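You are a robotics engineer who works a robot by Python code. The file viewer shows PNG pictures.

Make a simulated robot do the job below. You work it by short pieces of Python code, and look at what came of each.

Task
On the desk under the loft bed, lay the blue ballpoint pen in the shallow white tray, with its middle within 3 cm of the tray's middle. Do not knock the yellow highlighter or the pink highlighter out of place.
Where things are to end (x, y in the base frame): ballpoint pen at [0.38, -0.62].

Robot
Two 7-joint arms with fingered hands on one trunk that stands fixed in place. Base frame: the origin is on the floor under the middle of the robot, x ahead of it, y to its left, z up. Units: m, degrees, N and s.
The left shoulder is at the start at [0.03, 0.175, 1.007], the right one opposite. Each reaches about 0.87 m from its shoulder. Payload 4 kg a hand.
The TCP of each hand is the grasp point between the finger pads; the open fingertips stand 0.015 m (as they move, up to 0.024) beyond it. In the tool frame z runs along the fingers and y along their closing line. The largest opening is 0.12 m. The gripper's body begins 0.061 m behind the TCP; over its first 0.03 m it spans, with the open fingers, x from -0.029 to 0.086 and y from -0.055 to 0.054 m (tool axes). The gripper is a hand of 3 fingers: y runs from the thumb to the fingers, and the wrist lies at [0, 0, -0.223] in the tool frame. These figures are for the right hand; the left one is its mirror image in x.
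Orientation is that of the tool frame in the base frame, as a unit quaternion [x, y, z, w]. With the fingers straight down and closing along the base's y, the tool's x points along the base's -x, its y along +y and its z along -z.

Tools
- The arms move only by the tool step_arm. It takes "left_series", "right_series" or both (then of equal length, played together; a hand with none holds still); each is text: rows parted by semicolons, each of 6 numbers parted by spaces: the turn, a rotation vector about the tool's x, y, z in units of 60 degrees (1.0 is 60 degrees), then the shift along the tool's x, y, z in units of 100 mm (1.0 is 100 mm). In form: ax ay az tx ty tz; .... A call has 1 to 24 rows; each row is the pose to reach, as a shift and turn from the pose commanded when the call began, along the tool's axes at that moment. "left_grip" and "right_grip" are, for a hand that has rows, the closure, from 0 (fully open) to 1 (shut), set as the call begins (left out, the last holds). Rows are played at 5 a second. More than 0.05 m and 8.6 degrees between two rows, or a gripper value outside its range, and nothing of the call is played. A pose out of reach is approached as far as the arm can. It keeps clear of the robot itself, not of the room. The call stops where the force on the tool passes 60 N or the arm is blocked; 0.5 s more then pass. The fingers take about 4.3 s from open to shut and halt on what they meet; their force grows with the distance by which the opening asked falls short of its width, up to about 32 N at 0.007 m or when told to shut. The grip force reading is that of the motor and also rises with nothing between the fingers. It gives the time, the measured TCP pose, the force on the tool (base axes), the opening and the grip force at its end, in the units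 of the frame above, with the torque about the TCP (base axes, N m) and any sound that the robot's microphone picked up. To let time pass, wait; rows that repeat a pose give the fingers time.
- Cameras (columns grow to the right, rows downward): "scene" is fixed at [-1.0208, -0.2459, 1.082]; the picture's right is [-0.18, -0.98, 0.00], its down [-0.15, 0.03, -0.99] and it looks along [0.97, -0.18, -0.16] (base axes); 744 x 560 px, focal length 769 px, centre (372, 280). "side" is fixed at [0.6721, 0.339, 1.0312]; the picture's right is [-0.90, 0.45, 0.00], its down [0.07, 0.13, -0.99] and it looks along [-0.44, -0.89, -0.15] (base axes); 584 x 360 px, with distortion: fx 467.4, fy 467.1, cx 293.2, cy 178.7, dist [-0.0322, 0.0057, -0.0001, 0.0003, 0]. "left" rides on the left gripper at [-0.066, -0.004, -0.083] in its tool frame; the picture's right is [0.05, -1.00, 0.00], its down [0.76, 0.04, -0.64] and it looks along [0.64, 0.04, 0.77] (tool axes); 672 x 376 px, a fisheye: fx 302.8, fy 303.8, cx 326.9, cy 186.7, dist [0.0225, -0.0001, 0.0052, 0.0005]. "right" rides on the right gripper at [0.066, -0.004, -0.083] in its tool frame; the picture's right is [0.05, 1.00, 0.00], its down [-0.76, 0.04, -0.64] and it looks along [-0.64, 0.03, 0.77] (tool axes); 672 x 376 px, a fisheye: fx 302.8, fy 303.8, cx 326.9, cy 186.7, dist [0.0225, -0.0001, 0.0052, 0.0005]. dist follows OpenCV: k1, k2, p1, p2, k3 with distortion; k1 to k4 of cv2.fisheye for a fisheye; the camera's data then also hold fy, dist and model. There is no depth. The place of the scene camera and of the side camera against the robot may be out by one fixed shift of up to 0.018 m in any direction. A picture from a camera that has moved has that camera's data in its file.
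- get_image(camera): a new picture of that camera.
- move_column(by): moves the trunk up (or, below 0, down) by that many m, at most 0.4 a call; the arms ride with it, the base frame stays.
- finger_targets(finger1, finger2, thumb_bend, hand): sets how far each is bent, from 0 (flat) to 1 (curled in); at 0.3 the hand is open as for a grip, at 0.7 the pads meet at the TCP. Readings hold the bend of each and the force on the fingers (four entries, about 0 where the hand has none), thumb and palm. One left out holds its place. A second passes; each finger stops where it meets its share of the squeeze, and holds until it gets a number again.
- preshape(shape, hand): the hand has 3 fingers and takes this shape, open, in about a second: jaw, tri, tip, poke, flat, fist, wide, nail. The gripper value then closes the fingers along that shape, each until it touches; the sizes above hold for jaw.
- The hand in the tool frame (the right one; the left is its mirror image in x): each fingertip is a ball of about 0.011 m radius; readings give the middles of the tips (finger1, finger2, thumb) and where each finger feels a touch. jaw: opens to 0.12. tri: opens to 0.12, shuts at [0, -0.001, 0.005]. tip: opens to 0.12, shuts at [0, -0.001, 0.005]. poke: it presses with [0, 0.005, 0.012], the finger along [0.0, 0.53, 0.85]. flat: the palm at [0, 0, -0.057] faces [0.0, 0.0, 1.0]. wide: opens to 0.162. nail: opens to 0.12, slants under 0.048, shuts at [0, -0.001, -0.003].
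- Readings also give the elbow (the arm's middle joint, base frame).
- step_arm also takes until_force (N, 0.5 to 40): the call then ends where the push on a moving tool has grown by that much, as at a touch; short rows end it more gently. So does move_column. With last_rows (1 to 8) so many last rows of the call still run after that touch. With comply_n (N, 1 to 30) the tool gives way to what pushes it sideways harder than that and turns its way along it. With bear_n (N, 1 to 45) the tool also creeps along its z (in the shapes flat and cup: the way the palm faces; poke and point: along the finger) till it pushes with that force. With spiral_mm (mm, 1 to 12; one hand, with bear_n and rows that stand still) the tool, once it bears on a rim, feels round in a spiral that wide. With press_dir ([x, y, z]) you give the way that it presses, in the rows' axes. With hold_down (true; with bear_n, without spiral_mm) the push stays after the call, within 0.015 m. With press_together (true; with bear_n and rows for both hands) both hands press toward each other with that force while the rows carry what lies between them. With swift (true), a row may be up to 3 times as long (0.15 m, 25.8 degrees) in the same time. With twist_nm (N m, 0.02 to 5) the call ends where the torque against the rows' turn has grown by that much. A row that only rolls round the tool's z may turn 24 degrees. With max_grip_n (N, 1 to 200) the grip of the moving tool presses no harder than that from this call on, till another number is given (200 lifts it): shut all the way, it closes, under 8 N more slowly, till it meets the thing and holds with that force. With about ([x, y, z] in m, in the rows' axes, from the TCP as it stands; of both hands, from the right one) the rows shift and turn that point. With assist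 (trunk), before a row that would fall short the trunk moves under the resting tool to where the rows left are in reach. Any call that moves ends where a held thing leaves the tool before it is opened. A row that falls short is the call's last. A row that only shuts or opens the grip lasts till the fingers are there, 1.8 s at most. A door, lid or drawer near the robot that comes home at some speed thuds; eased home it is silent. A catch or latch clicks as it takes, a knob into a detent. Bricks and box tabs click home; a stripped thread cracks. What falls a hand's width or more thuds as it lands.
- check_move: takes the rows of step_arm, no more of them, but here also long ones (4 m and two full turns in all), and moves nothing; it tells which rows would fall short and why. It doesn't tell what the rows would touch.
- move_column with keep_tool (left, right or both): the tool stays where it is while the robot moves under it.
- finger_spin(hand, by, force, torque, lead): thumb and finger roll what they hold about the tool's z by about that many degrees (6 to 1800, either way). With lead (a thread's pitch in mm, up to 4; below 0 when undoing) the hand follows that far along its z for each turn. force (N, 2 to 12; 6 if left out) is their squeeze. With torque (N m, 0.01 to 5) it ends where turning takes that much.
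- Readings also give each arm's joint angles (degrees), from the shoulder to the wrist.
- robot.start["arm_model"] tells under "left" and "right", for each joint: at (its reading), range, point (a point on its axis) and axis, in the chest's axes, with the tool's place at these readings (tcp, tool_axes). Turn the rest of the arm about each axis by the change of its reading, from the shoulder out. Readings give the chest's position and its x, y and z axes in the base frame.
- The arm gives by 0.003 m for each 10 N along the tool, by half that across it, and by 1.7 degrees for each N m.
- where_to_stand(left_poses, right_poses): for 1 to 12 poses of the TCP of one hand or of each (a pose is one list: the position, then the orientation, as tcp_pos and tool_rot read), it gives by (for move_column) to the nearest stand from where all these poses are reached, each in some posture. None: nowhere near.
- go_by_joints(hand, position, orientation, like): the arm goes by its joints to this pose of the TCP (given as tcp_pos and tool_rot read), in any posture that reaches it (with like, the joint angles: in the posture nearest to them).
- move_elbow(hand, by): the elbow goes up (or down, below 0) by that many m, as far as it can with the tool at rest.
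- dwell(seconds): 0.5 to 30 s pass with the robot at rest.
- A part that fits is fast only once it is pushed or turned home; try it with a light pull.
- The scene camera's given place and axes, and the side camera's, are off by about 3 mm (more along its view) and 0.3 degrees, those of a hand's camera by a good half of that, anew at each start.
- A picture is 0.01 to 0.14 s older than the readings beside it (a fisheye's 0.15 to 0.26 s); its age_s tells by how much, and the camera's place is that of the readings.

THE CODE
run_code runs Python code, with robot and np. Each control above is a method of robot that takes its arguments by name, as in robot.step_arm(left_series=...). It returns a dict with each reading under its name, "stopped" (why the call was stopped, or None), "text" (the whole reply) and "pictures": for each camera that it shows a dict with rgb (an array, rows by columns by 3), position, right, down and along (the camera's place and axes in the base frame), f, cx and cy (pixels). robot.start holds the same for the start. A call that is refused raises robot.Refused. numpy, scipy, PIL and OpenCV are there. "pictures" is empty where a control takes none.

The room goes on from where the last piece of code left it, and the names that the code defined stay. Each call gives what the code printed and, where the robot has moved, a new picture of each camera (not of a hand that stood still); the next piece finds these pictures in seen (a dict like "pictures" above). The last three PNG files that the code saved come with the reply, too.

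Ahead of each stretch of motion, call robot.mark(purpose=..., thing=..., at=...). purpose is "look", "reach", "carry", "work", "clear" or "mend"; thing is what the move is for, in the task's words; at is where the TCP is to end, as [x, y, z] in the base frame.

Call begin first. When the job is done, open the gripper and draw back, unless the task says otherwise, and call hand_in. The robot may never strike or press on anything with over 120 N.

Request:
begin()

```text
The code runs in /workdir/runs/start0.
time_s: 0.0
left_tcp_pos: [0.4444, -0.0471, 1.0369]
left_tool_rot: [0.0, 1.0, 0.001, 0.0]
left_wrist_force: [-0.6, 0.1, -0.6]
left_wrist_torque: [-0.01, 0.01, 0.01]
left_gripper_width: 0.1198
left_finger_force: 0.0
left_shape: jaw
left_bend: [0.3, 0.3, 0.3]
left_finger forces: [0.0, 0.0, 0.0, 0.1, 0.0, 0.0]
left_fingertips: [[-0.0147, 0.0712, 0.0052], [0.0145, 0.0712, 0.0048], [0.0006, -0.0723, 0.0028]]
left_joint angles: [-36.6, 33.7, -1.9, 81.0, -15.7, 77.5, 130.0]
left_elbow: [0.2018, 0.1431, 1.2929]
right_tcp_pos: [0.2804, -0.3478, 0.9775]
right_tool_rot: [-0.001, 1.0, 0.0, -0.001]
right_wrist_force: [-0.7, 0.0, -0.4]
right_wrist_torque: [0.0, -0.01, -0.01]
right_gripper_width: 0.1198
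right_finger_force: 0.1
right_shape: jaw
right_bend: [0.3, 0.3, 0.3]
right_finger forces: [0.1, 0.1, 0.0, 0.0, 0.0, 0.0]
right_fingertips: [[0.015, 0.0707, 0.0051], [-0.0153, 0.0699, 0.0054], [-0.0002, -0.0718, 0.003]]
right_joint angles: [29.9, -10.9, 7.6, 124.9, -19.9, 59.5, -103.1]
right_elbow: [0.0083, -0.2755, 1.3273]
trunk travel left (down, up): [-0.069, 0.471]
chest position: [-0.0004, -0.0012, 1.0073]
chest axes: [[1.0, -0.0004, -0.0003], [0.0004, 1.0, 0.0], [0.0003, 0.0, 1.0]]
at 0 s; pictures: scene, right, left, side
```

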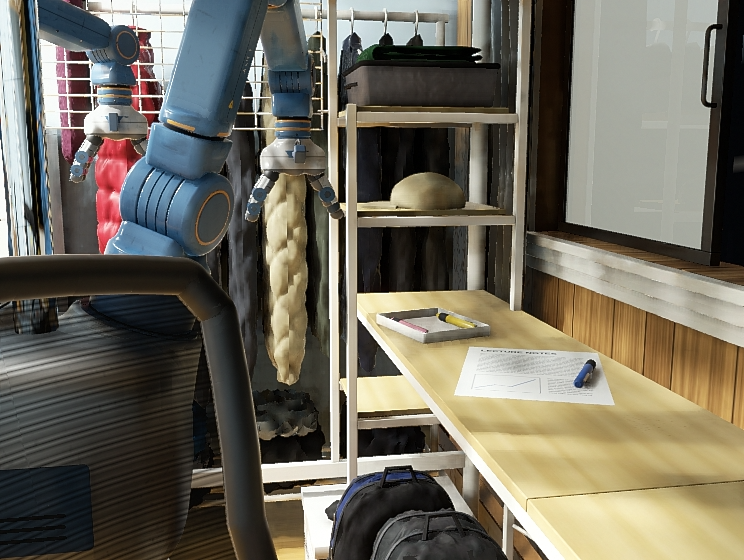

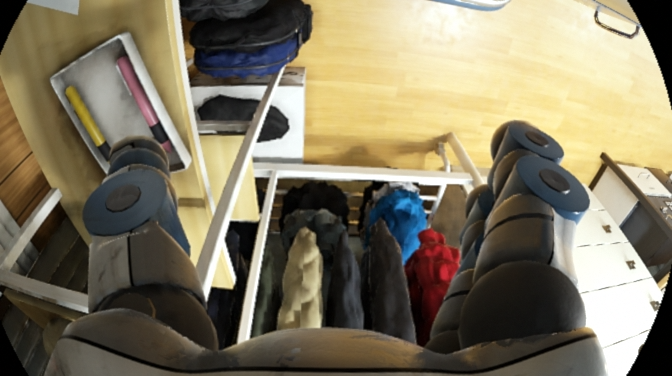

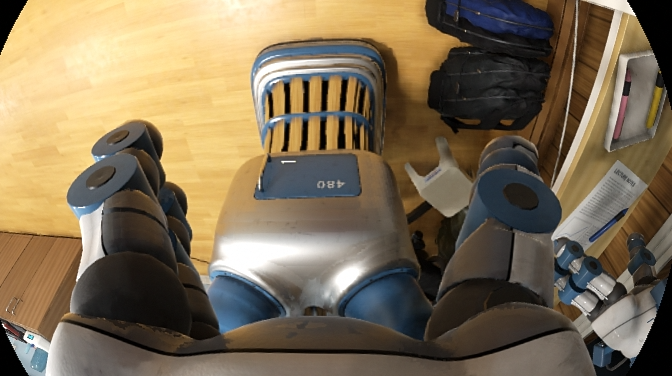

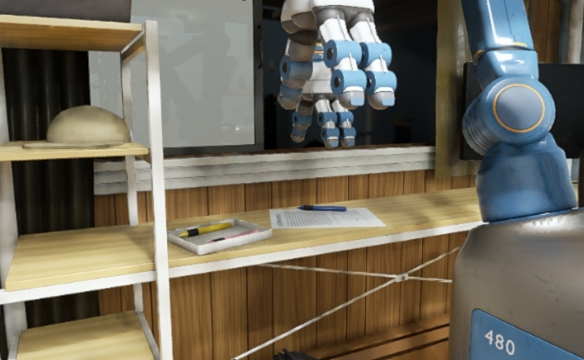

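```python
import numpy as np, cv2
from PIL import Image
S=robot.start
print([k for k in S.keys()])
P=S['pictures']
for k,p in P.items():
    print(k,{a:(b if a!='rgb' else b.shape) for a,b in p.items()})
print(S['arm_model'])
def crop(p,box,s,name):
    im=Image.fromarray(p['rgb']).crop(box); im=im.resize((im.width*s,im.height*s),Image.BICUBIC); im.save(name)
crop(P['scene'],(360,280,640,420),5,'a.png')
crop(P['side'],(150,180,410,280),5,'b.png')
crop(P['left'],(540,30,672,260),5,'c.png')
```

```text
['stopped', 'text', 'time_s', 'left_tcp_pos', 'left_tool_rot', 'left_wrist_force', 'left_wrist_torque', 'left_gripper_width', 'left_finger_force', 'left_shape', 'left_bend', 'left_finger forces', 'left_fingertips', 'left_joint angles', 'left_elbow', 'right_tcp_pos', 'right_tool_rot', 'right_wrist_force', 'right_wrist_torque', 'right_gripper_width', 'right_finger_force', 'right_shape', 'right_bend', 'right_finger forces', 'right_fingertips', 'right_joint angles', 'right_elbow', 'trunk travel left (down, up)', 'chest position', 'chest axes', 'pictures', 'arm_model']
scene {'position': array([-1.0208, -0.2459,  1.082 ]), 'right': array([-0.1843, -0.9829,  0.    ]), 'down': array([-0.1546,  0.029 , -0.9876]), 'along': array([ 0.9706, -0.182 , -0.1573]), 'f': 769.3, 'cx': 372.0, 'cy': 280.0, 'age_s': 0.103, 'rgb': (560, 744, 3)}
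right {'position': array([ 0.2136, -0.3527,  1.0598]), 'right': array([-0.0536,  0.9986, -0.001 ]), 'down': array([0.7643, 0.0417, 0.6434]), 'along': array([ 0.6426,  0.0337, -0.7655]), 'f': 302.8, 'cx': 326.9, 'cy': 186.7, 'fy': 303.8, 'dist': array([ 0.0225, -0.0001,  0.0052,  0.0005]), 'model': 'fisheye', 'age_s': 0.223, 'rgb': (376, 672, 3)}
left {'position': array([ 0.5112, -0.0524,  1.1209]), 'right': array([-5.420e-02, -9.985e-01,  7.000e-04]), 'down': array([-0.7636,  0.042 ,  0.6444]), 'along': array([-0.6435,  0.0344, -0.7646]), 'f': 302.8, 'cx': 326.9, 'cy': 186.7, 'fy': 303.8, 'dist': array([ 0.0225, -0.0001,  0.0052,  0.0005]), 'model': 'fisheye', 'age_s': 0.21, 'rgb': (376, 672, 3)}
side {'position': array([0.6721, 0.339 , 1.0312]), 'right': array([-0.8951,  0.4458,  0.    ]), 'down': array([ 0.0662,  0.1329, -0.9889]), 'along': array([-0.4409, -0.8852, -0.1485]), 'f': 467.4, 'cx': 293.2, 'cy': 178.7, 'fy': 467.1, 'dist': array([-0.0322,  0.0057, -0.0001,  0.0003,  0.    ]), 'model': 'radial', 'age_s': 0.05, 'rgb': (360, 584, 3)}
{'left': {'at': [-36.64, 33.74, -1.87, 80.98, -15.65, 77.53, 130.0], 'range': [[-129.0, 129.0], [-84.0, 118.0], [-147.0, 147.0], [2.0, 147.0], [-164.0, 164.0], [-115.0, 115.0], [-172.0, 172.0]], 'point': [[0.0298, 0.1202, -0.1501], [0.0297, 0.175, 0.0002], [0.0742, 0.1724, 0.0895], [0.2027, 0.1436, 0.2851], [0.2882, 0.0845, 0.2977], [0.4444, -0.0467, 0.2527], [0.4444, -0.0467, 0.1827]], 'axis': [[-0.0003, 0.3429, 0.9394], [0.5969, 0.7537, -0.275], [-0.4455, 0.0263, -0.8949], [0.5748, 0.7748, -0.2634], [-0.7478, 0.628, 0.2156], [0.6431, 0.7658, 0.0001], [-0.0003, 0.0001, 1.0]], 'slides': [False, False, False, False, False, False, False], 'tcp': [0.4445, -0.0468, 0.0301], 'tool_axes': [[-1.0, 0.0004, -0.0003], [0.0004, 1.0, -0.0001],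 [0.0003, -0.0001, -1.0]]}, 'right': {'at': [29.94, -10.87, 7.6, 124.95, -19.9, 59.51, -103.14], 'range': [[-129.0, 129.0], [-84.0, 118.0], [-147.0, 147.0], [2.0, 147.0], [-164.0, 164.0], [-115.0, 115.0], [-172.0, 172.0]], 'point': [[0.0298, -0.1201, -0.1501], [0.0297, -0.175, 0.0002], [0.0134, -0.1998, 0.0955], [0.008, -0.2725, 0.3197], [0.1044, -0.3076, 0.299], [0.2798, -0.3485, 0.1931], [0.2798, -0.3485, 0.1231]], 'axis': [[0.0003, 0.3429, -0.9394], [0.499, 0.814, 0.2973], [-0.1637, -0.2483, 0.9548], [0.382, 0.8763, 0.2934], [0.8393, -0.1961, -0.5071], [0.2275, 0.9738, 0.0001], [0.0003, 0.0, -1.0]], 'slides': [False, False, False, False, False, False, False], 'tcp': [0.2798, -0.3485, -0.0295], 'tool_axes': [[-1.0, 0.0003, -0.0003], [0.0003, 1.0, 0.0], [0.0003, 0.0, -1.0]]}}
at 0 s; pictures: a.png, b.png, c.png
```

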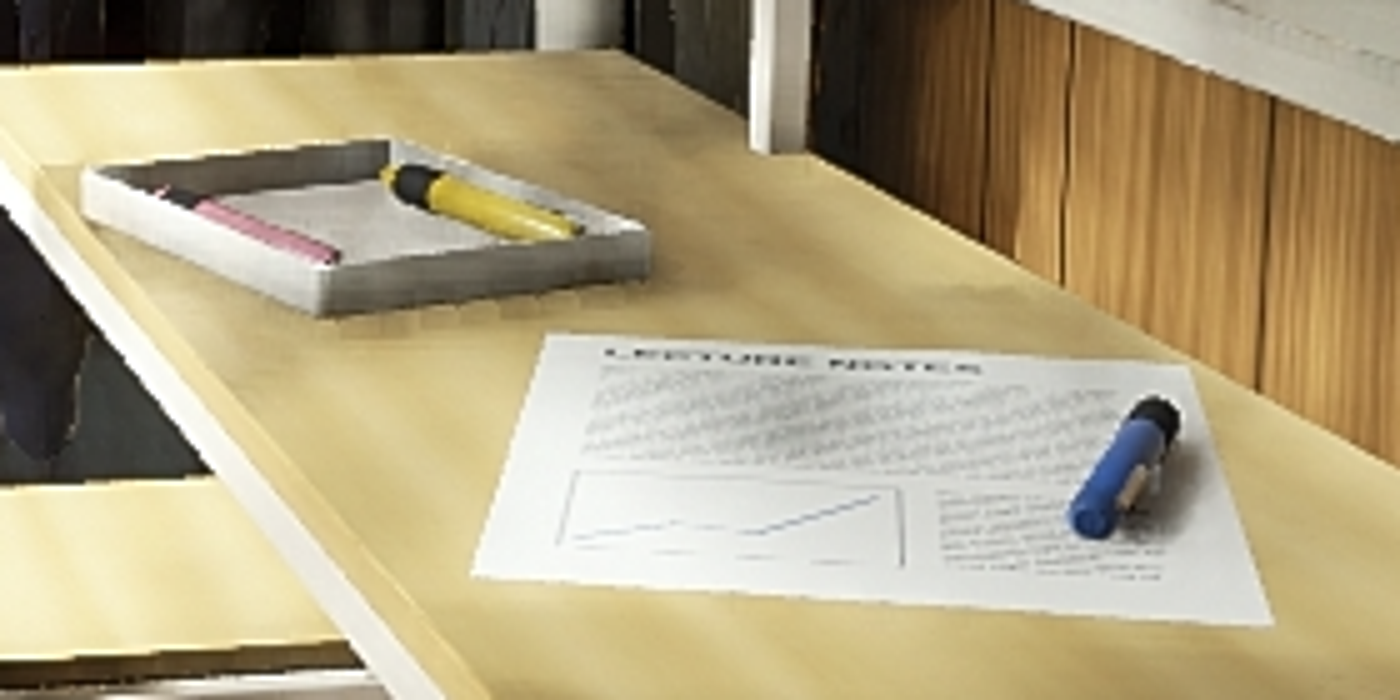

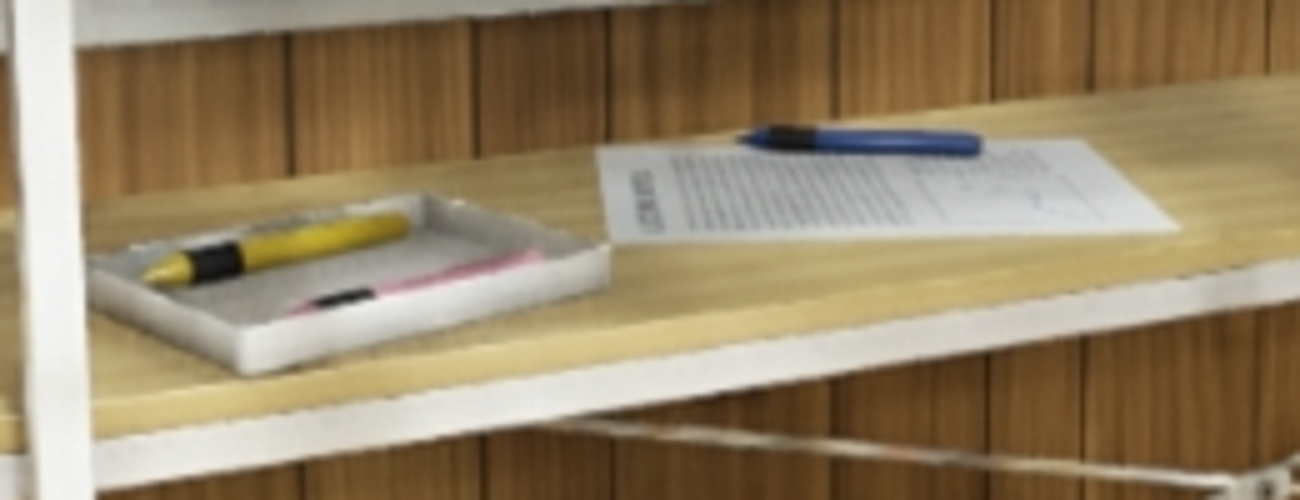

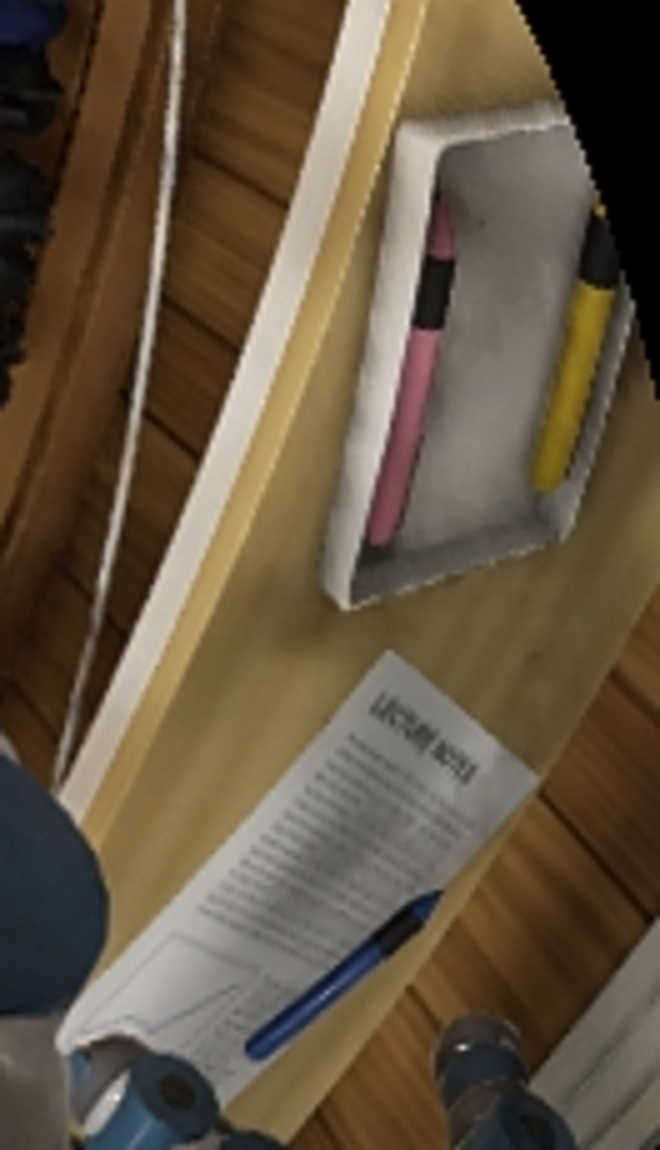

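```python
def ray(p,u,v):
    K=np.array([[p['f'],0,p['cx']],[0,p.get('fy',p['f']),p['cy']],[0,0,1.]])
    pt=np.array([[[u,v]]],float)
    m=p.get('model')
    if m=='fisheye':
        x=(u-p['cx'])/p['f']; y=(v-p['cy'])/p['fy']; td=np.hypot(x,y); t=td; k=p['dist']
        for _ in range(30): t=td/(1+k[0]*t**2+k[1]*t**4+k[2]*t**6+k[3]*t**8)
        c=np.array([np.sin(t)*x/max(td,1e-9),np.sin(t)*y/max(td,1e-9),np.cos(t)])
    else:
        q=cv2.undistortPoints(pt,K,np.array(p['dist']) if m else None)[0,0]; c=np.array([q[0],q[1],1])
    d=c[0]*np.array(p['right'])+c[1]*np.array(p['down'])+c[2]*np.array(p['along'])
    return np.array(p['position']),d/np.linalg.norm(d)
def proj(p,X):
    d=np.array(X,float)-p['position']; c=np.array([d@p['right'],d@p['down'],d@p['along']])
    m=p.get('model')
    if m=='fisheye':
        r=np.hypot(c[0],c[1]); t=np.arctan2(r,c[2]); k=p['dist']; td=t*(1+k[0]*t**2+k[1]*t**4+k[2]*t**6+k[3]*t**8)
        x,y=td*c[0]/r,td*c[1]/r
    else:
        x,y=c[0]/c[2],c[1]/c[2]
        if m:
            k=p['dist']; r2=x*x+y*y; s=1+k[0]*r2+k[1]*r2*r2
            x,y=x*s+2*k[2]*x*y+k[3]*(r2+2*x*x), y*s+k[2]*(r2+2*y*y)+2*k[3]*x*y
    return np.array([p['cx']+p['f']*x,p['cy']+p.get('fy',p['f'])*y])
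def tri(obs):
    A=np.zeros((3,3));b=np.zeros(3);rs=[]
    for p,uv in obs:
        o,d=ray(p,*uv);M=np.eye(3)-np.outer(d,d);A+=M;b+=M@o;rs.append((o,M))
    X=np.linalg.solve(A,b)
    return X.round(4),[round(float(np.linalg.norm(M@(X-o))),4) for o,M in rs]
def onz(p,uv,z):
    o,d=ray(p,*uv);return o+d*(z-o[2])/d[2]
sc=lambda x,y:(P['scene'],(360+x/5-.5,280+y/5-.5))
sd=lambda x,y:(P['side'],(150+x/5-.5,180+y/5-.5))
lf=lambda x,y:(P['left'],(540+x/5-.5,30+y/5-.5))
F={'paper TL':[sc(547,334),sd(612,244),lf(389,650)],
'paper TR':[sc(1188,366),sd(596,148),lf(539,776)],
'paper BL':[sc(472,574),sd(1181,230)],
'paper BR':[sc(1273,625),sd(1084,139)],
'pen back':[sc(1092,520),sd(981,144),lf(252,1052)],
'pen tip':[sd(737,139),lf(443,892)],
'pen blk/blue':[sc(1148,432),sd(816,139),lf(382,945)],
'tray near-left top':[sc(320,272),sd(610,246),lf(345,608)],
'tray near-right top':[sc(648,228),sd(424,195),lf(566,538)],
'tray far-left top':[sc(83,168),sd(243,332),lf(436,145)],
'tray far-right top':[sc(391,139),sd(84,262)],
'tray near-left bot':[sc(320,315),sd(608,286)],
'tray far-left bot':[sc(83,215),sd(245,376),lf(400,125)],
'yellow tip':[sc(385,176),sd(143,279)],
'yellow back':[sc(580,232),sd(410,224),lf(545,488)],
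'pink back':[sc(338,258),sd(543,259),lf(379,545)],
}
for k,o in F.items(): print(k,tri(o), tri(o[:2])[0])
crop(P['right'],(20,0,240,220),5,'a.png')
```

```text
paper TL (array([ 0.2357, -0.6502,  0.75  ]), [0.0069, 0.0003, 0.0068]) [ 0.2357 -0.6529  0.7526]
paper TR (array([ 0.1555, -0.8516,  0.7489]), [0.007, 0.0012, 0.0078]) [ 0.1561 -0.8544  0.752 ]
paper BL (array([-0.0205, -0.5495,  0.7524]), [0.002, 0.002]) [-0.0205 -0.5495  0.7524]
paper BR (array([-0.1038, -0.748 ,  0.7521]), [0.0024, 0.0024]) [-0.1038 -0.748   0.7521]
pen back (array([-0.0242, -0.731 ,  0.7561]), [0.0058, 0.0018, 0.0075]) [-0.0244 -0.7336  0.7591]
pen tip (array([ 0.1018, -0.7808,  0.7633]), [0.0011, 0.0011]) [ 0.1018 -0.7808  0.7633]
pen blk/blue (array([ 0.0509, -0.7848,  0.7572]), [0.0075, 0.0005, 0.0079]) [ 0.0509 -0.7874  0.7604]
tray near-left top (array([ 0.269 , -0.5769,  0.7689]), [0.0059, 0.0009, 0.0068]) [ 0.2686 -0.5797  0.7715]
tray near-right top (array([ 0.307 , -0.7119,  0.7691]), [0.0075, 0.0013, 0.0068]) [ 0.3079 -0.7145  0.7717]
tray far-left top (array([ 0.4476, -0.5247,  0.77  ]), [0.0087, 0.0015, 0.0074]) [ 0.4477 -0.5281  0.7726]
tray far-right top (array([ 0.4813, -0.6637,  0.7723]), [0.0054, 0.0054]) [ 0.4813 -0.6637  0.7723]
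tray near-left bot (array([ 0.27  , -0.5799,  0.7545]), [0.0034, 0.0034]) [ 0.27   -0.5799  0.7545]
tray far-left bot (array([ 0.4476, -0.525 ,  0.7519]), [0.0079, 0.0012, 0.0067]) [ 0.4474 -0.5281  0.7542]
yellow tip (array([ 0.4578, -0.6551,  0.763 ]), [0.0044, 0.0044]) [ 0.4578 -0.6551  0.763 ]
yellow back (array([ 0.3236, -0.69  ,  0.7626]), [0.01, 0.0023, 0.0078]) [ 0.3231 -0.6928  0.7658]
pink back (array([ 0.2952, -0.5891,  0.7648]), [0.0089, 0.001, 0.0086]) [ 0.2958 -0.5928  0.7678]
at 0 s; pictures: a.png
```

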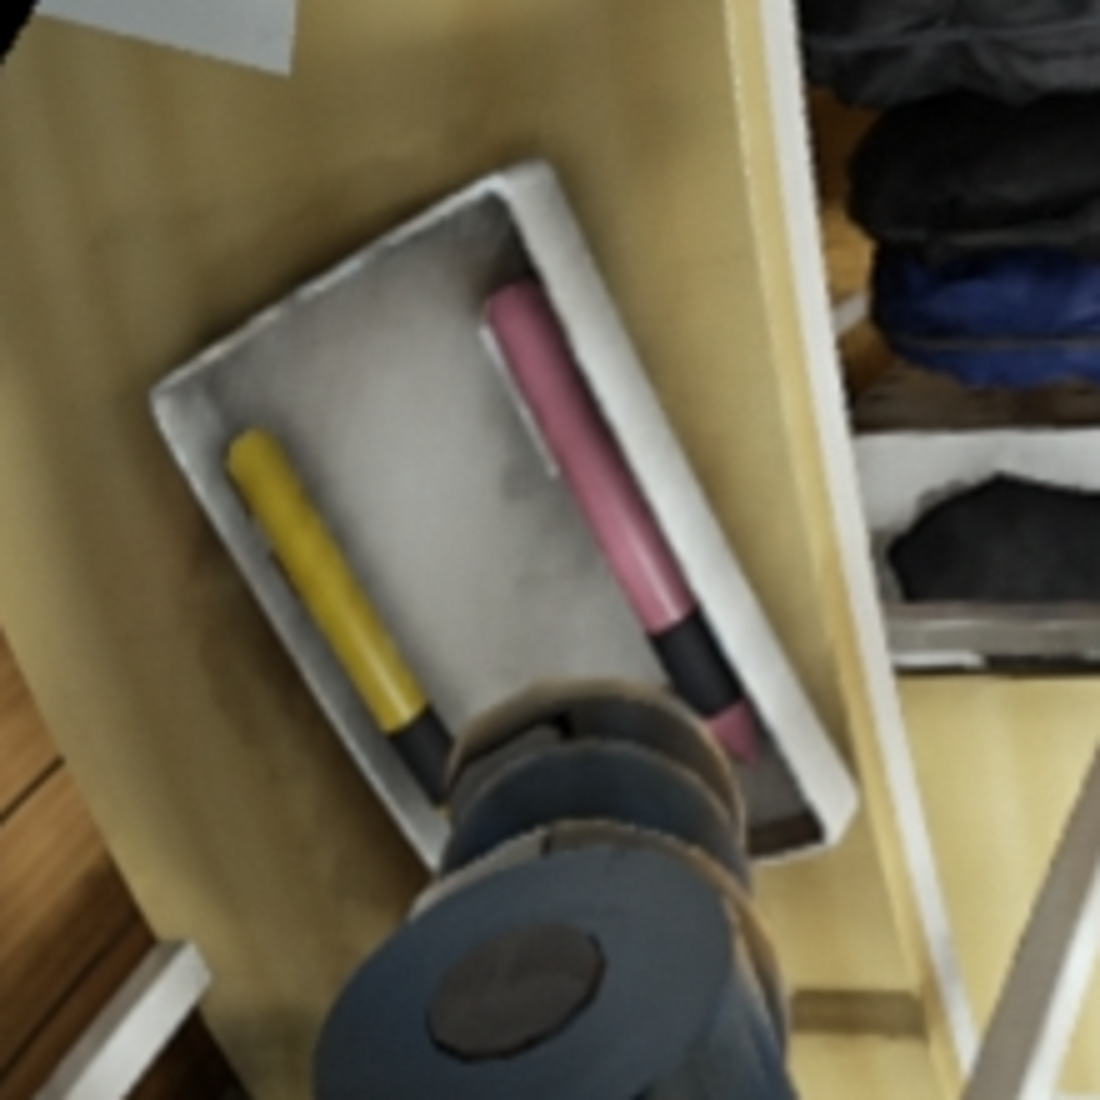

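```python
from scipy.optimize import least_squares
from scipy.spatial.transform import Rotation as R
rt=lambda x,y:(P['right'],(20+x/5-.5,y/5-.5))
F['paper TL'].append(rt(290,75))
F['tray near-left top'].append(rt(503,178))
F['tray near-right top'].append(rt(154,394))
F['tray far-left top'].append(rt(830,845))
F['tray near-left bot'].append(rt(548,160))
F['tray far-left bot'].append(rt(860,800))
F['yellow back'].append(rt(248,440))
F['pink back'].append(rt(508,292))
names={id(v):k for k,v in P.items()}
def adj(p,sh,rv):
    q=dict(p);M=R.from_rotvec(rv).as_matrix();q['position']=p['position']+sh
    for a in('right','down','along'):q[a]=M@p[a]
    return q
keys=list(F)
def cams(x):
    c={}
    for i,n in enumerate(['scene','side','left','right']):
        c[n]=adj(P[n],x[3+6*i:6+6*i]+(x[:3] if i<2 else 0),x[6+6*i:9+6*i])
    return c
def res(x):
    c=cams(x);r=list(x[:3]/0.01)
    for i in range(4):
        s=1 if i<2 else .6
        r+=list(x[3+6*i:6+6*i]/(0.003*s))+list(x[6+6*i:9+6*i]/np.radians(0.3*s))
    for j,k in enumerate(keys):
        X=x[27+3*j:30+3*j]
        for p,uv in F[k]: r+=list((proj(c[names[id(p)]],X)-uv)/0.8)
    return np.array(r)
x0=np.r_[np.zeros(27),np.concatenate([tri(F[k])[0] for k in keys])]
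sol=least_squares(res,x0,loss='soft_l1');x=sol.x
print(x[:3].round(4),x[3:27].reshape(4,6).round(4),np.abs(sol.fun).max(),np.sqrt((sol.fun**2).mean()))
for j,k in enumerate(keys):print(k,x[27+3*j:30+3*j].round(4))
C=cams(x)
crop(P['scene'],(300,0,744,400),3,'a.png')
crop(P['side'],(0,0,584,360),2,'b.png')
crop(P['right'],(0,0,672,376),2,'c.png')
```

```text
[ 0.0006  0.0053 -0.0069] [[-0.     -0.0003 -0.0006  0.001   0.0067 -0.0013]
 [ 0.0001  0.0007  0.0001 -0.0005 -0.0024 -0.0029]
 [-0.0007  0.0001 -0.0002  0.0008  0.0004 -0.0012]
 [ 0.0006 -0.0002  0.0004 -0.0008 -0.0002  0.0012]] 2.1761787185896253 0.44677321529805686
paper TL [ 0.2316 -0.6502  0.7408]
paper TR [ 0.1516 -0.8501  0.7399]
paper BL [-0.0256 -0.5452  0.7409]
paper BR [-0.1086 -0.743   0.7411]
pen back [-0.0289 -0.7289  0.7473]
pen tip [ 0.0796 -0.8146  0.7456]
pen blk/blue [ 0.0467 -0.7831  0.7489]
tray near-left top [ 0.2646 -0.5769  0.7591]
tray near-right top [ 0.3027 -0.7115  0.7598]
tray far-left top [ 0.445  -0.5265  0.7597]
tray far-right top [ 0.4782 -0.6612  0.7595]
tray near-left bot [ 0.265  -0.5762  0.7419]
tray far-left bot [ 0.4445 -0.526   0.7411]
yellow tip [ 0.4546 -0.6525  0.7501]
yellow back [ 0.321  -0.6889  0.753 ]
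pink back [ 0.2919 -0.5867  0.7552]
at 0 s; pictures: a.png, b.png, c.png
```

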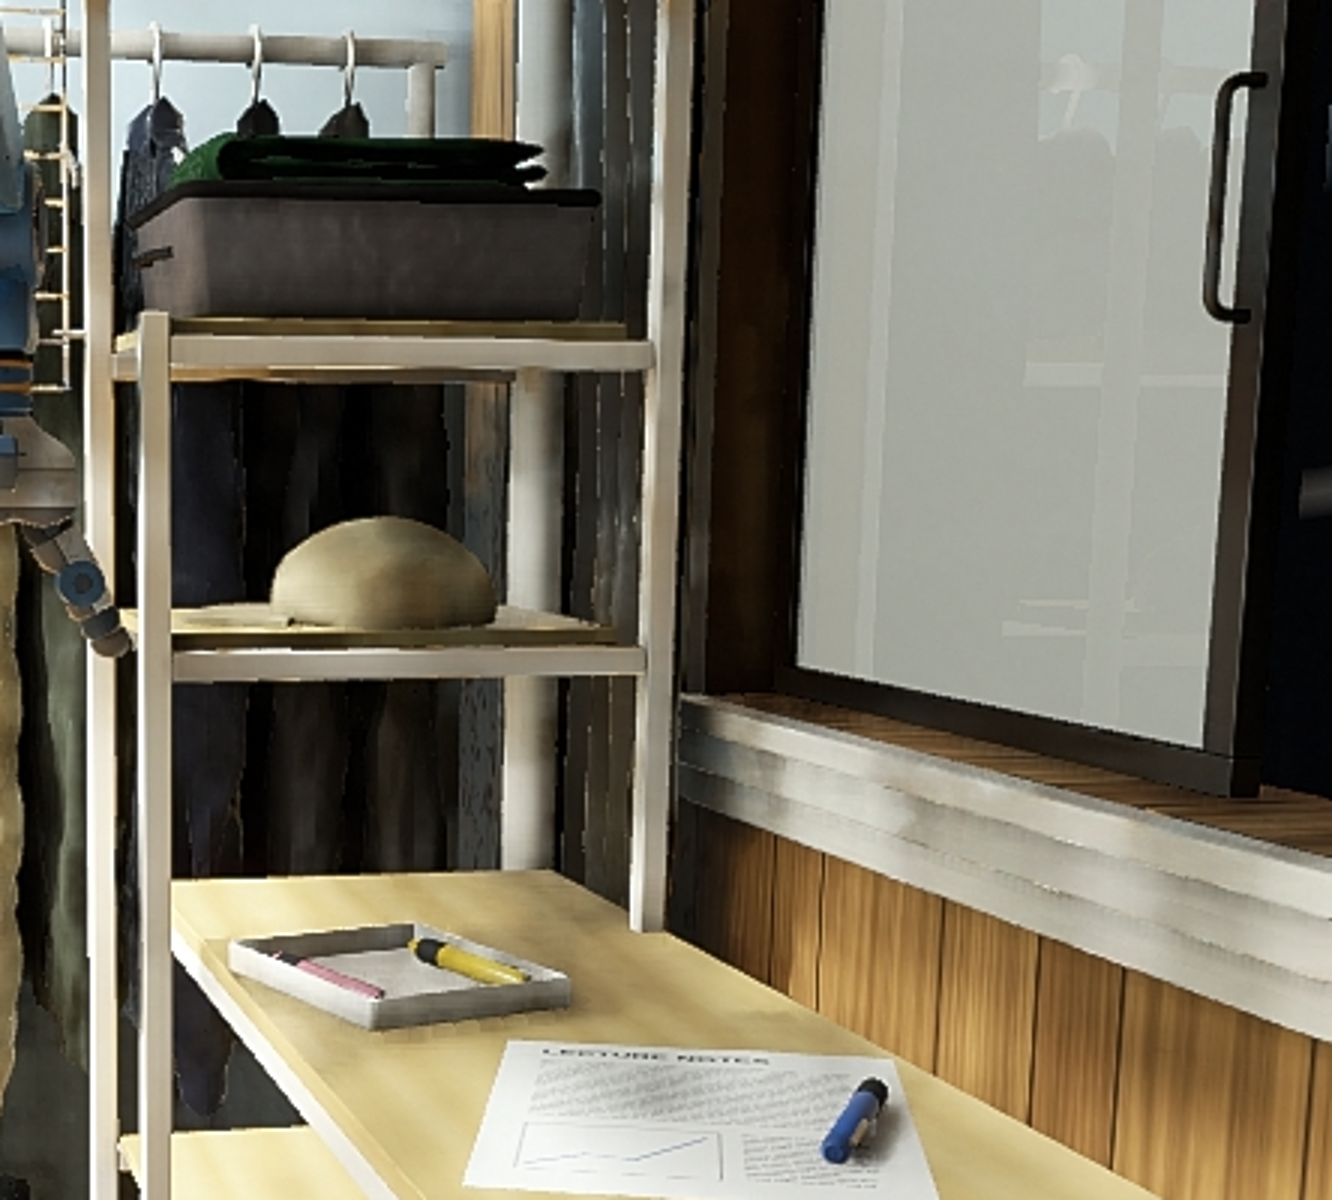

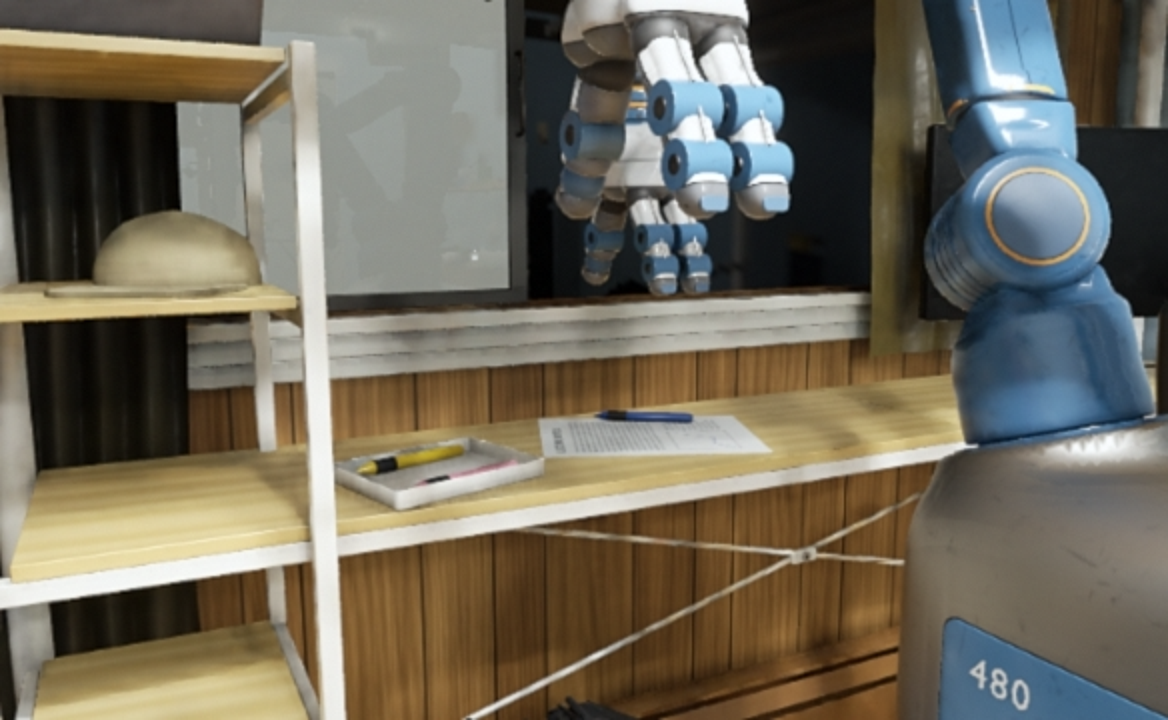

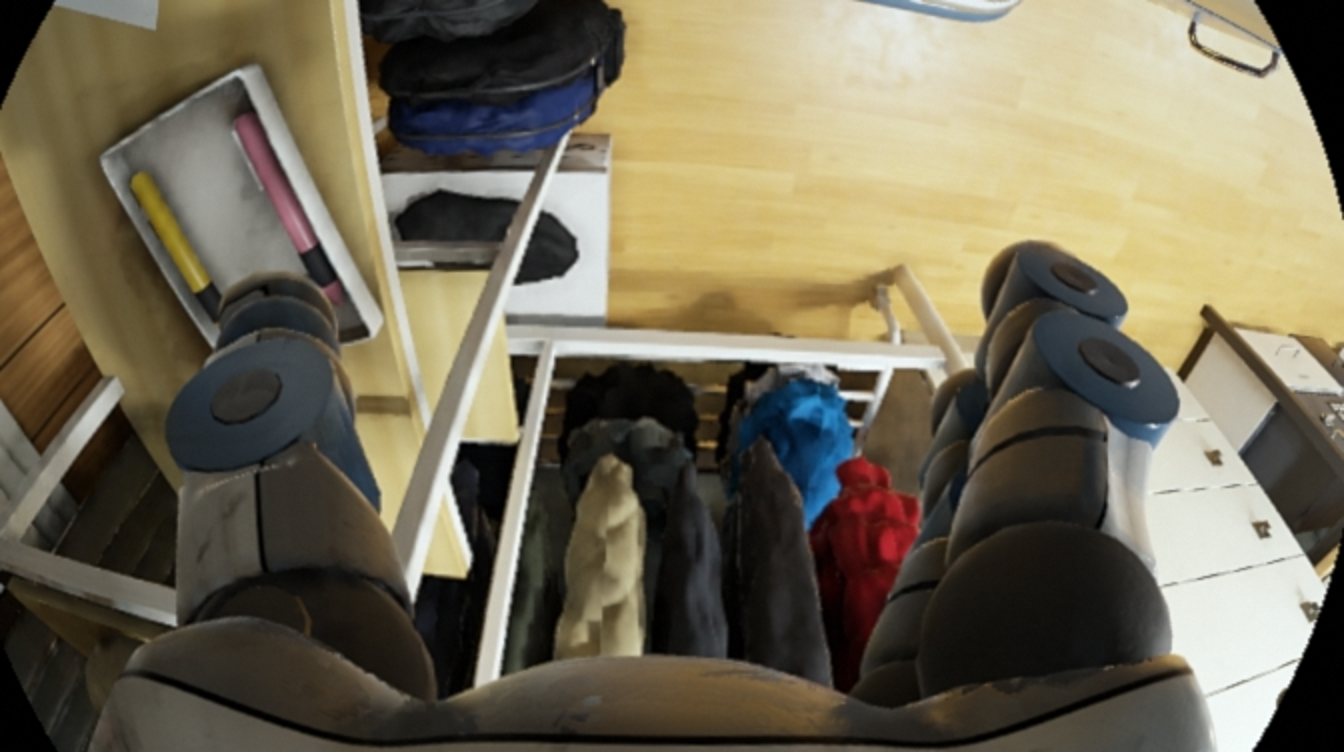

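```python
s3=lambda x,y:(C['scene'],(300+x/3-.5,y/3-.5))
d2=lambda x,y:(C['side'],(x/2-.5,y/2-.5))
r2=lambda x,y:(C['right'],(x/2-.5,y/2-.5))
print('post top',tri([s3(155,313),d2(302,42)]))
print('back post bottom',tri([s3(645,932),d2(268,451),r2(115,385)]))
print('shelf rail @post',tri([s3(172,667),d2(298,318)]))
print('shelf rail @back',tri([s3(645,660),r2(5,550)]))
print('window corner',tri([s3(1203,747),d2(510,288)]))
print('sill end',tri([s3(682,795),d2(190,390)]),tri([s3(682,697),d2(190,322)]))
for nm,o in [('back',[sc(1092,520),sd(981,144),lf(252,1052)]),('tip',[sd(737,139),lf(443,892)]),('mid',[sc(1148,432),sd(816,139),lf(382,945)])]:
    print(nm,[onz(C[names[id(p)]],uv,0.7485).round(4) for p,uv in o])
def Rdown(yaw): # yaw: direction (deg) of the tool's -x in the base
    return R.from_euler('z',yaw,degrees=True)*R.from_quat([0,1,0,0])
pb=np.array([-0.0289,-0.7289]);pm=np.array([0.0467,-0.7831])
print(np.degrees(np.arctan2(*(pm-pb)[::-1])))
tc=np.mean([[0.2646,-0.5769],[0.3027,-0.7115],[0.445,-0.5265],[0.4782,-0.6612]],0);print(tc,np.degrees(np.arctan2(0.0504+0.0503,0.1804+0.1755)))
cur=(np.array(S['right_tcp_pos']),R.from_quat(S['right_tool_rot']))
def rows(frm,poses):
    p0,r0=frm;out=[]
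    for p,r in poses:
        a=(r0.inv()*r).as_rotvec(degrees=True)/60;t=r0.inv().apply(np.array(p)-p0)*10
        out.append(' '.join('%.4f'%v for v in np.r_[a,t]))
    return '; '.join(out)
ps=[([0.03,-0.77,0.86],Rdown(-36)),([0.03,-0.77,0.745],Rdown(-36)),([0.03,-0.77,0.83],Rdown(-36)),([0.373,-0.619,0.83],Rdown(16)),([0.373,-0.619,0.75],Rdown(16))]
print(robot.check_move(right_series=rows(cur,ps))['text'])
```

```text
post top (array([ 0.5227, -0.4899,  1.1705]), [0.0015, 0.0015])
back post bottom (array([ 0.5231, -0.8463,  0.7388]), [0.0012, 0.0016, 0.0027])
shelf rail @post (array([ 0.5338, -0.5029,  0.9354]), [0.002, 0.002])
shelf rail @back (array([ 0.5274, -0.8408,  0.9327]), [0.0008, 0.0008])
window corner (array([ 0.1268, -1.0134,  0.9162]), [0.0004, 0.0004])
sill end (array([ 0.6052, -0.9031,  0.8184]), [0.0058, 0.0058]) (array([ 0.5997, -0.899 ,  0.8986]), [0.0002, 0.0002])
back [array([-0.0334, -0.7266,  0.7485]), array([-0.0284, -0.7282,  0.7485]), array([-0.0271, -0.7271,  0.7485])]
tip [array([ 0.0862, -0.8024,  0.7485]), array([ 0.0826, -0.8087,  0.7485])]
mid [array([ 0.049 , -0.7845,  0.7485]), array([ 0.0467, -0.782 ,  0.7485]), array([ 0.0473, -0.7822,  0.7485])]
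-35.63792024320431
[ 0.372625 -0.619025] 15.798576718194846
every row is in reach
right fingertips at the last pose, as now bent (base frame): [[0.339, -0.557, 0.745], [0.368, -0.549, 0.745], [0.392, -0.689, 0.747]]
at 0 s; pictures: scene, side
```

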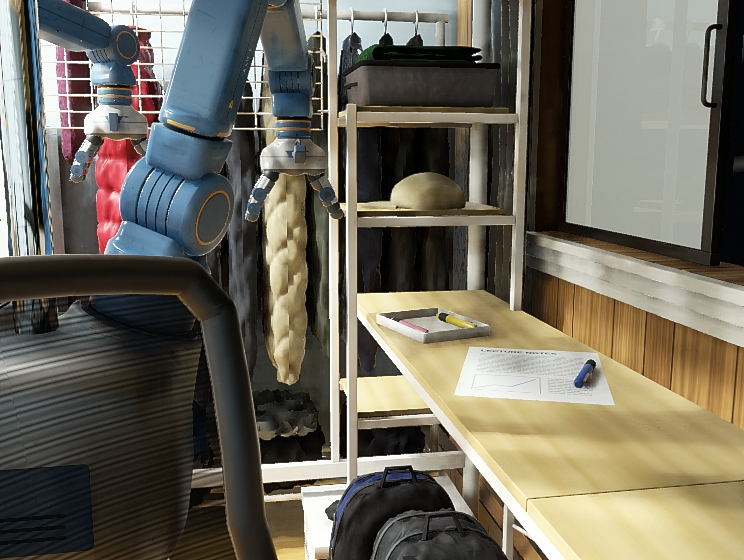

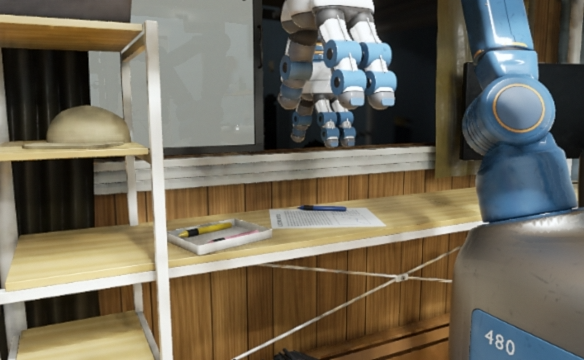

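```python
from scipy.spatial.transform import Slerp
def pose(r): return (np.array(r['right_tcp_pos']),R.from_quat(r['right_tool_rot']))
def ease(n):
    t=np.arange(1,n+1)/n; return t*t*(3-2*t)
def path(frm,ctrl,rot,n):
    pts=np.array([frm[0]]+[np.array(c,float) for c in ctrl]); sl=Slerp([0,1],R.concatenate([frm[1],rot]))
    def bez(s):
        q=pts.copy()
        while len(q)>1:q=q[:-1]*(1-s)+q[1:]*s
        return q[0]
    ss=np.linspace(0,1,400);B=np.array([bez(s) for s in ss]);L=np.r_[0,np.cumsum(np.linalg.norm(np.diff(B,axis=0),axis=1))]
    return [(bez(np.interp(e*L[-1],L,ss)),sl(min(e,1))) for e in ease(n)]
def show(r):
    print('\n'.join(l for l in r['text'].split('\n') if not l.startswith('left_') and not l.startswith('chest axes')));print('stopped',r['stopped'])
goal=[0.028,-0.768,0.81]
robot.mark(purpose='reach',thing='blue ballpoint pen',at=[0.028,-0.768,0.75])
r=robot.preshape(shape='nail',hand='right');show(r)
cur=pose(r)
r=robot.step_arm(right_series=rows(cur,path(cur,[[0.07,-0.70,0.93],goal],Rdown(-35.6),19)),right_grip=0.77);show(r)
```

```text
time_s: 0.9
right_tcp_pos: [0.2804, -0.3478, 0.9775]
right_tool_rot: [-0.001, 1.0, 0.0, -0.001]
right_wrist_force: [-0.1, -1.2, -0.6]
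right_wrist_torque: [0.01, 0.02, -0.01]
right_gripper_width: 0.1198
right_finger_force: 0.0
right_shape: nail
right_bend: [0.3, 0.3, 0.3]
right_finger forces: [0.1, 0.0, 0.1, 0.0, 0.0, 0.0]
right_fingertips: [[0.015, 0.0707, 0.0051], [-0.0153, 0.0699, 0.0054], [-0.0002, -0.0718, 0.003]]
right_joint angles: [29.9, -10.9, 7.6, 124.9, -19.9, 59.5, -103.1]
right_elbow: [0.0083, -0.2755, 1.3273]
trunk travel left (down, up): [-0.069, 0.471]
chest position: [-0.0004, -0.0012, 1.0073]
stopped None
time_s: 5.0
right_tcp_pos: [0.0274, -0.7687, 0.8092]
right_tool_rot: [0.306, 0.952, 0.0, 0.001]
right_wrist_force: [-0.2, -0.3, 0.6]
right_wrist_torque: [0.0, 0.01, 0.02]
right_gripper_width: 0.0283
right_finger_force: 0.0
right_shape: nail
right_bend: [0.67, 0.67, 0.54]
right_finger forces: [0.1, 0.0, 0.1, 0.0, 0.1, 0.0]
right_fingertips: [[0.0145, 0.0248, -0.0027], [-0.0147, 0.0237, -0.0031], [-0.0001, -0.0264, -0.0054]]
right_joint angles: [77.1, 41.7, -26.9, 58.3, 21.5, 64.0, -155.5]
right_elbow: [0.0688, -0.4828, 1.137]
right joints allow a turn about the tool's z of: [340.0, -20.0]
trunk travel left (down, up): [-0.069, 0.471]
chest position: [-0.0004, -0.0013, 1.0073]
stopped None
at 5 s; pictures: scene, right, side
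```

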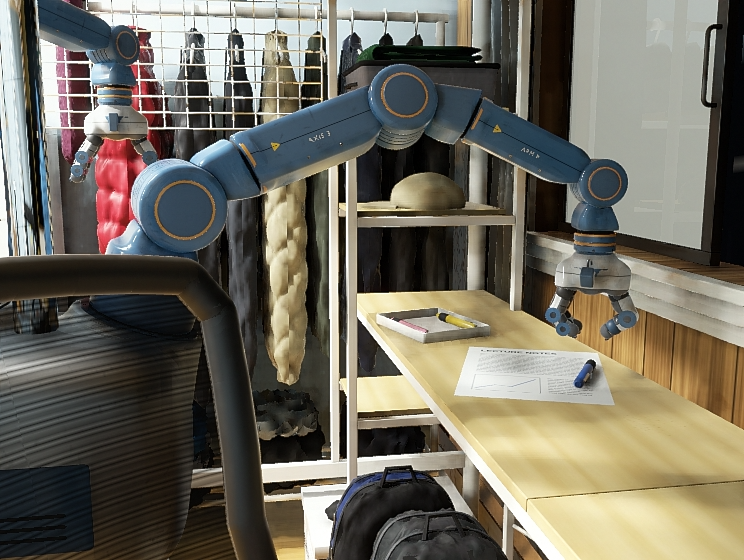

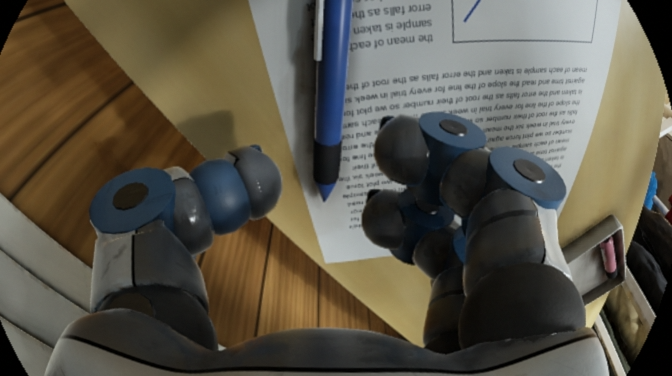

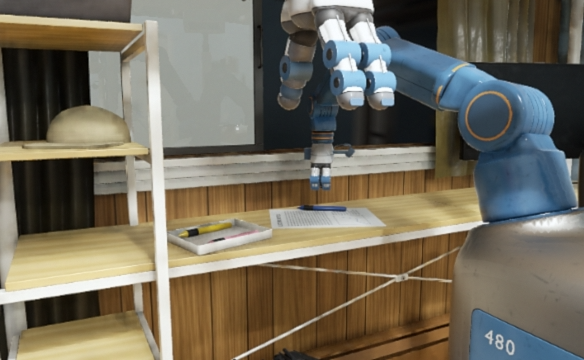

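```python
H=seen['right'];H1=H;r_hover=r
def ortho(p,c,yaw,z,w=0.2,h=0.12,s=5000,name='a.png',grid=0.01):
    e1=np.array([np.cos(np.radians(yaw)),np.sin(np.radians(yaw)),0]);e2=np.array([-e1[1],e1[0],0])
    W,Hh=int(w*s),int(h*s);a,b=np.meshgrid((np.arange(W)-W/2)/s,-(np.arange(Hh)-Hh/2)/s)
    X=np.array([c[0],c[1],z])+a[...,None]*e1+b[...,None]*e2-p['position']
    cx,cy,cz=X@p['right'],X@p['down'],X@p['along']
    if p.get('model')=='fisheye':
        rr=np.hypot(cx,cy);t=np.arctan2(rr,cz);k=p['dist'];td=t*(1+k[0]*t**2+k[1]*t**4+k[2]*t**6+k[3]*t**8);x,y=td*cx/rr,td*cy/rr
    else:
        x,y=cx/cz,cy/cz
        if p.get('model'): k=p['dist'];r2=x*x+y*y;q=1+k[0]*r2+k[1]*r2*r2;x,y=x*q,y*q
    im=cv2.remap(p['rgb'],(p['cx']+p['f']*x).astype('f4'),(p['cy']+p.get('fy',p['f'])*y).astype('f4'),cv2.INTER_CUBIC)
    im=(255*(im/255.)**0.7).astype('u1');ov=im.copy()
    for i in range(-20,21):
        col=(255,0,0) if i==0 else (0,255,0)
        cv2.line(ov,(int(W/2+i*grid*s),0),(int(W/2+i*grid*s),Hh),col,1);cv2.line(ov,(0,int(Hh/2+i*grid*s)),(W,int(Hh/2+i*grid*s)),col,1)
    Image.fromarray(cv2.addWeighted(im,.5,ov,.5,0)).save(name)
ortho(H,[0.028,-0.768],-35.6,0.7485)
crop(H,(220,0,460,260),4,'b.png')
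crop(seen['scene'],(520,240,660,410),6,'c.png')
print(tri([(H,(325,201)),(C['side'],sd(737,139)[1]),(C['left'],lf(443,892)[1])]))
print(tri([(H,(325,263)),(C['scene'],sc(1188,366)[1]),(C['side'],sd(596,148)[1]),(C['left'],lf(539,776)[1])]))
```

```text
(array([ 0.0836, -0.8063,  0.7481]), [0.0012, 0.0008, 0.0015])
(array([ 0.1514, -0.8498,  0.7397]), [0.0015, 0.0001, 0.0011, 0.0004])
at 5 s; pictures: a.png, b.png, c.png
```

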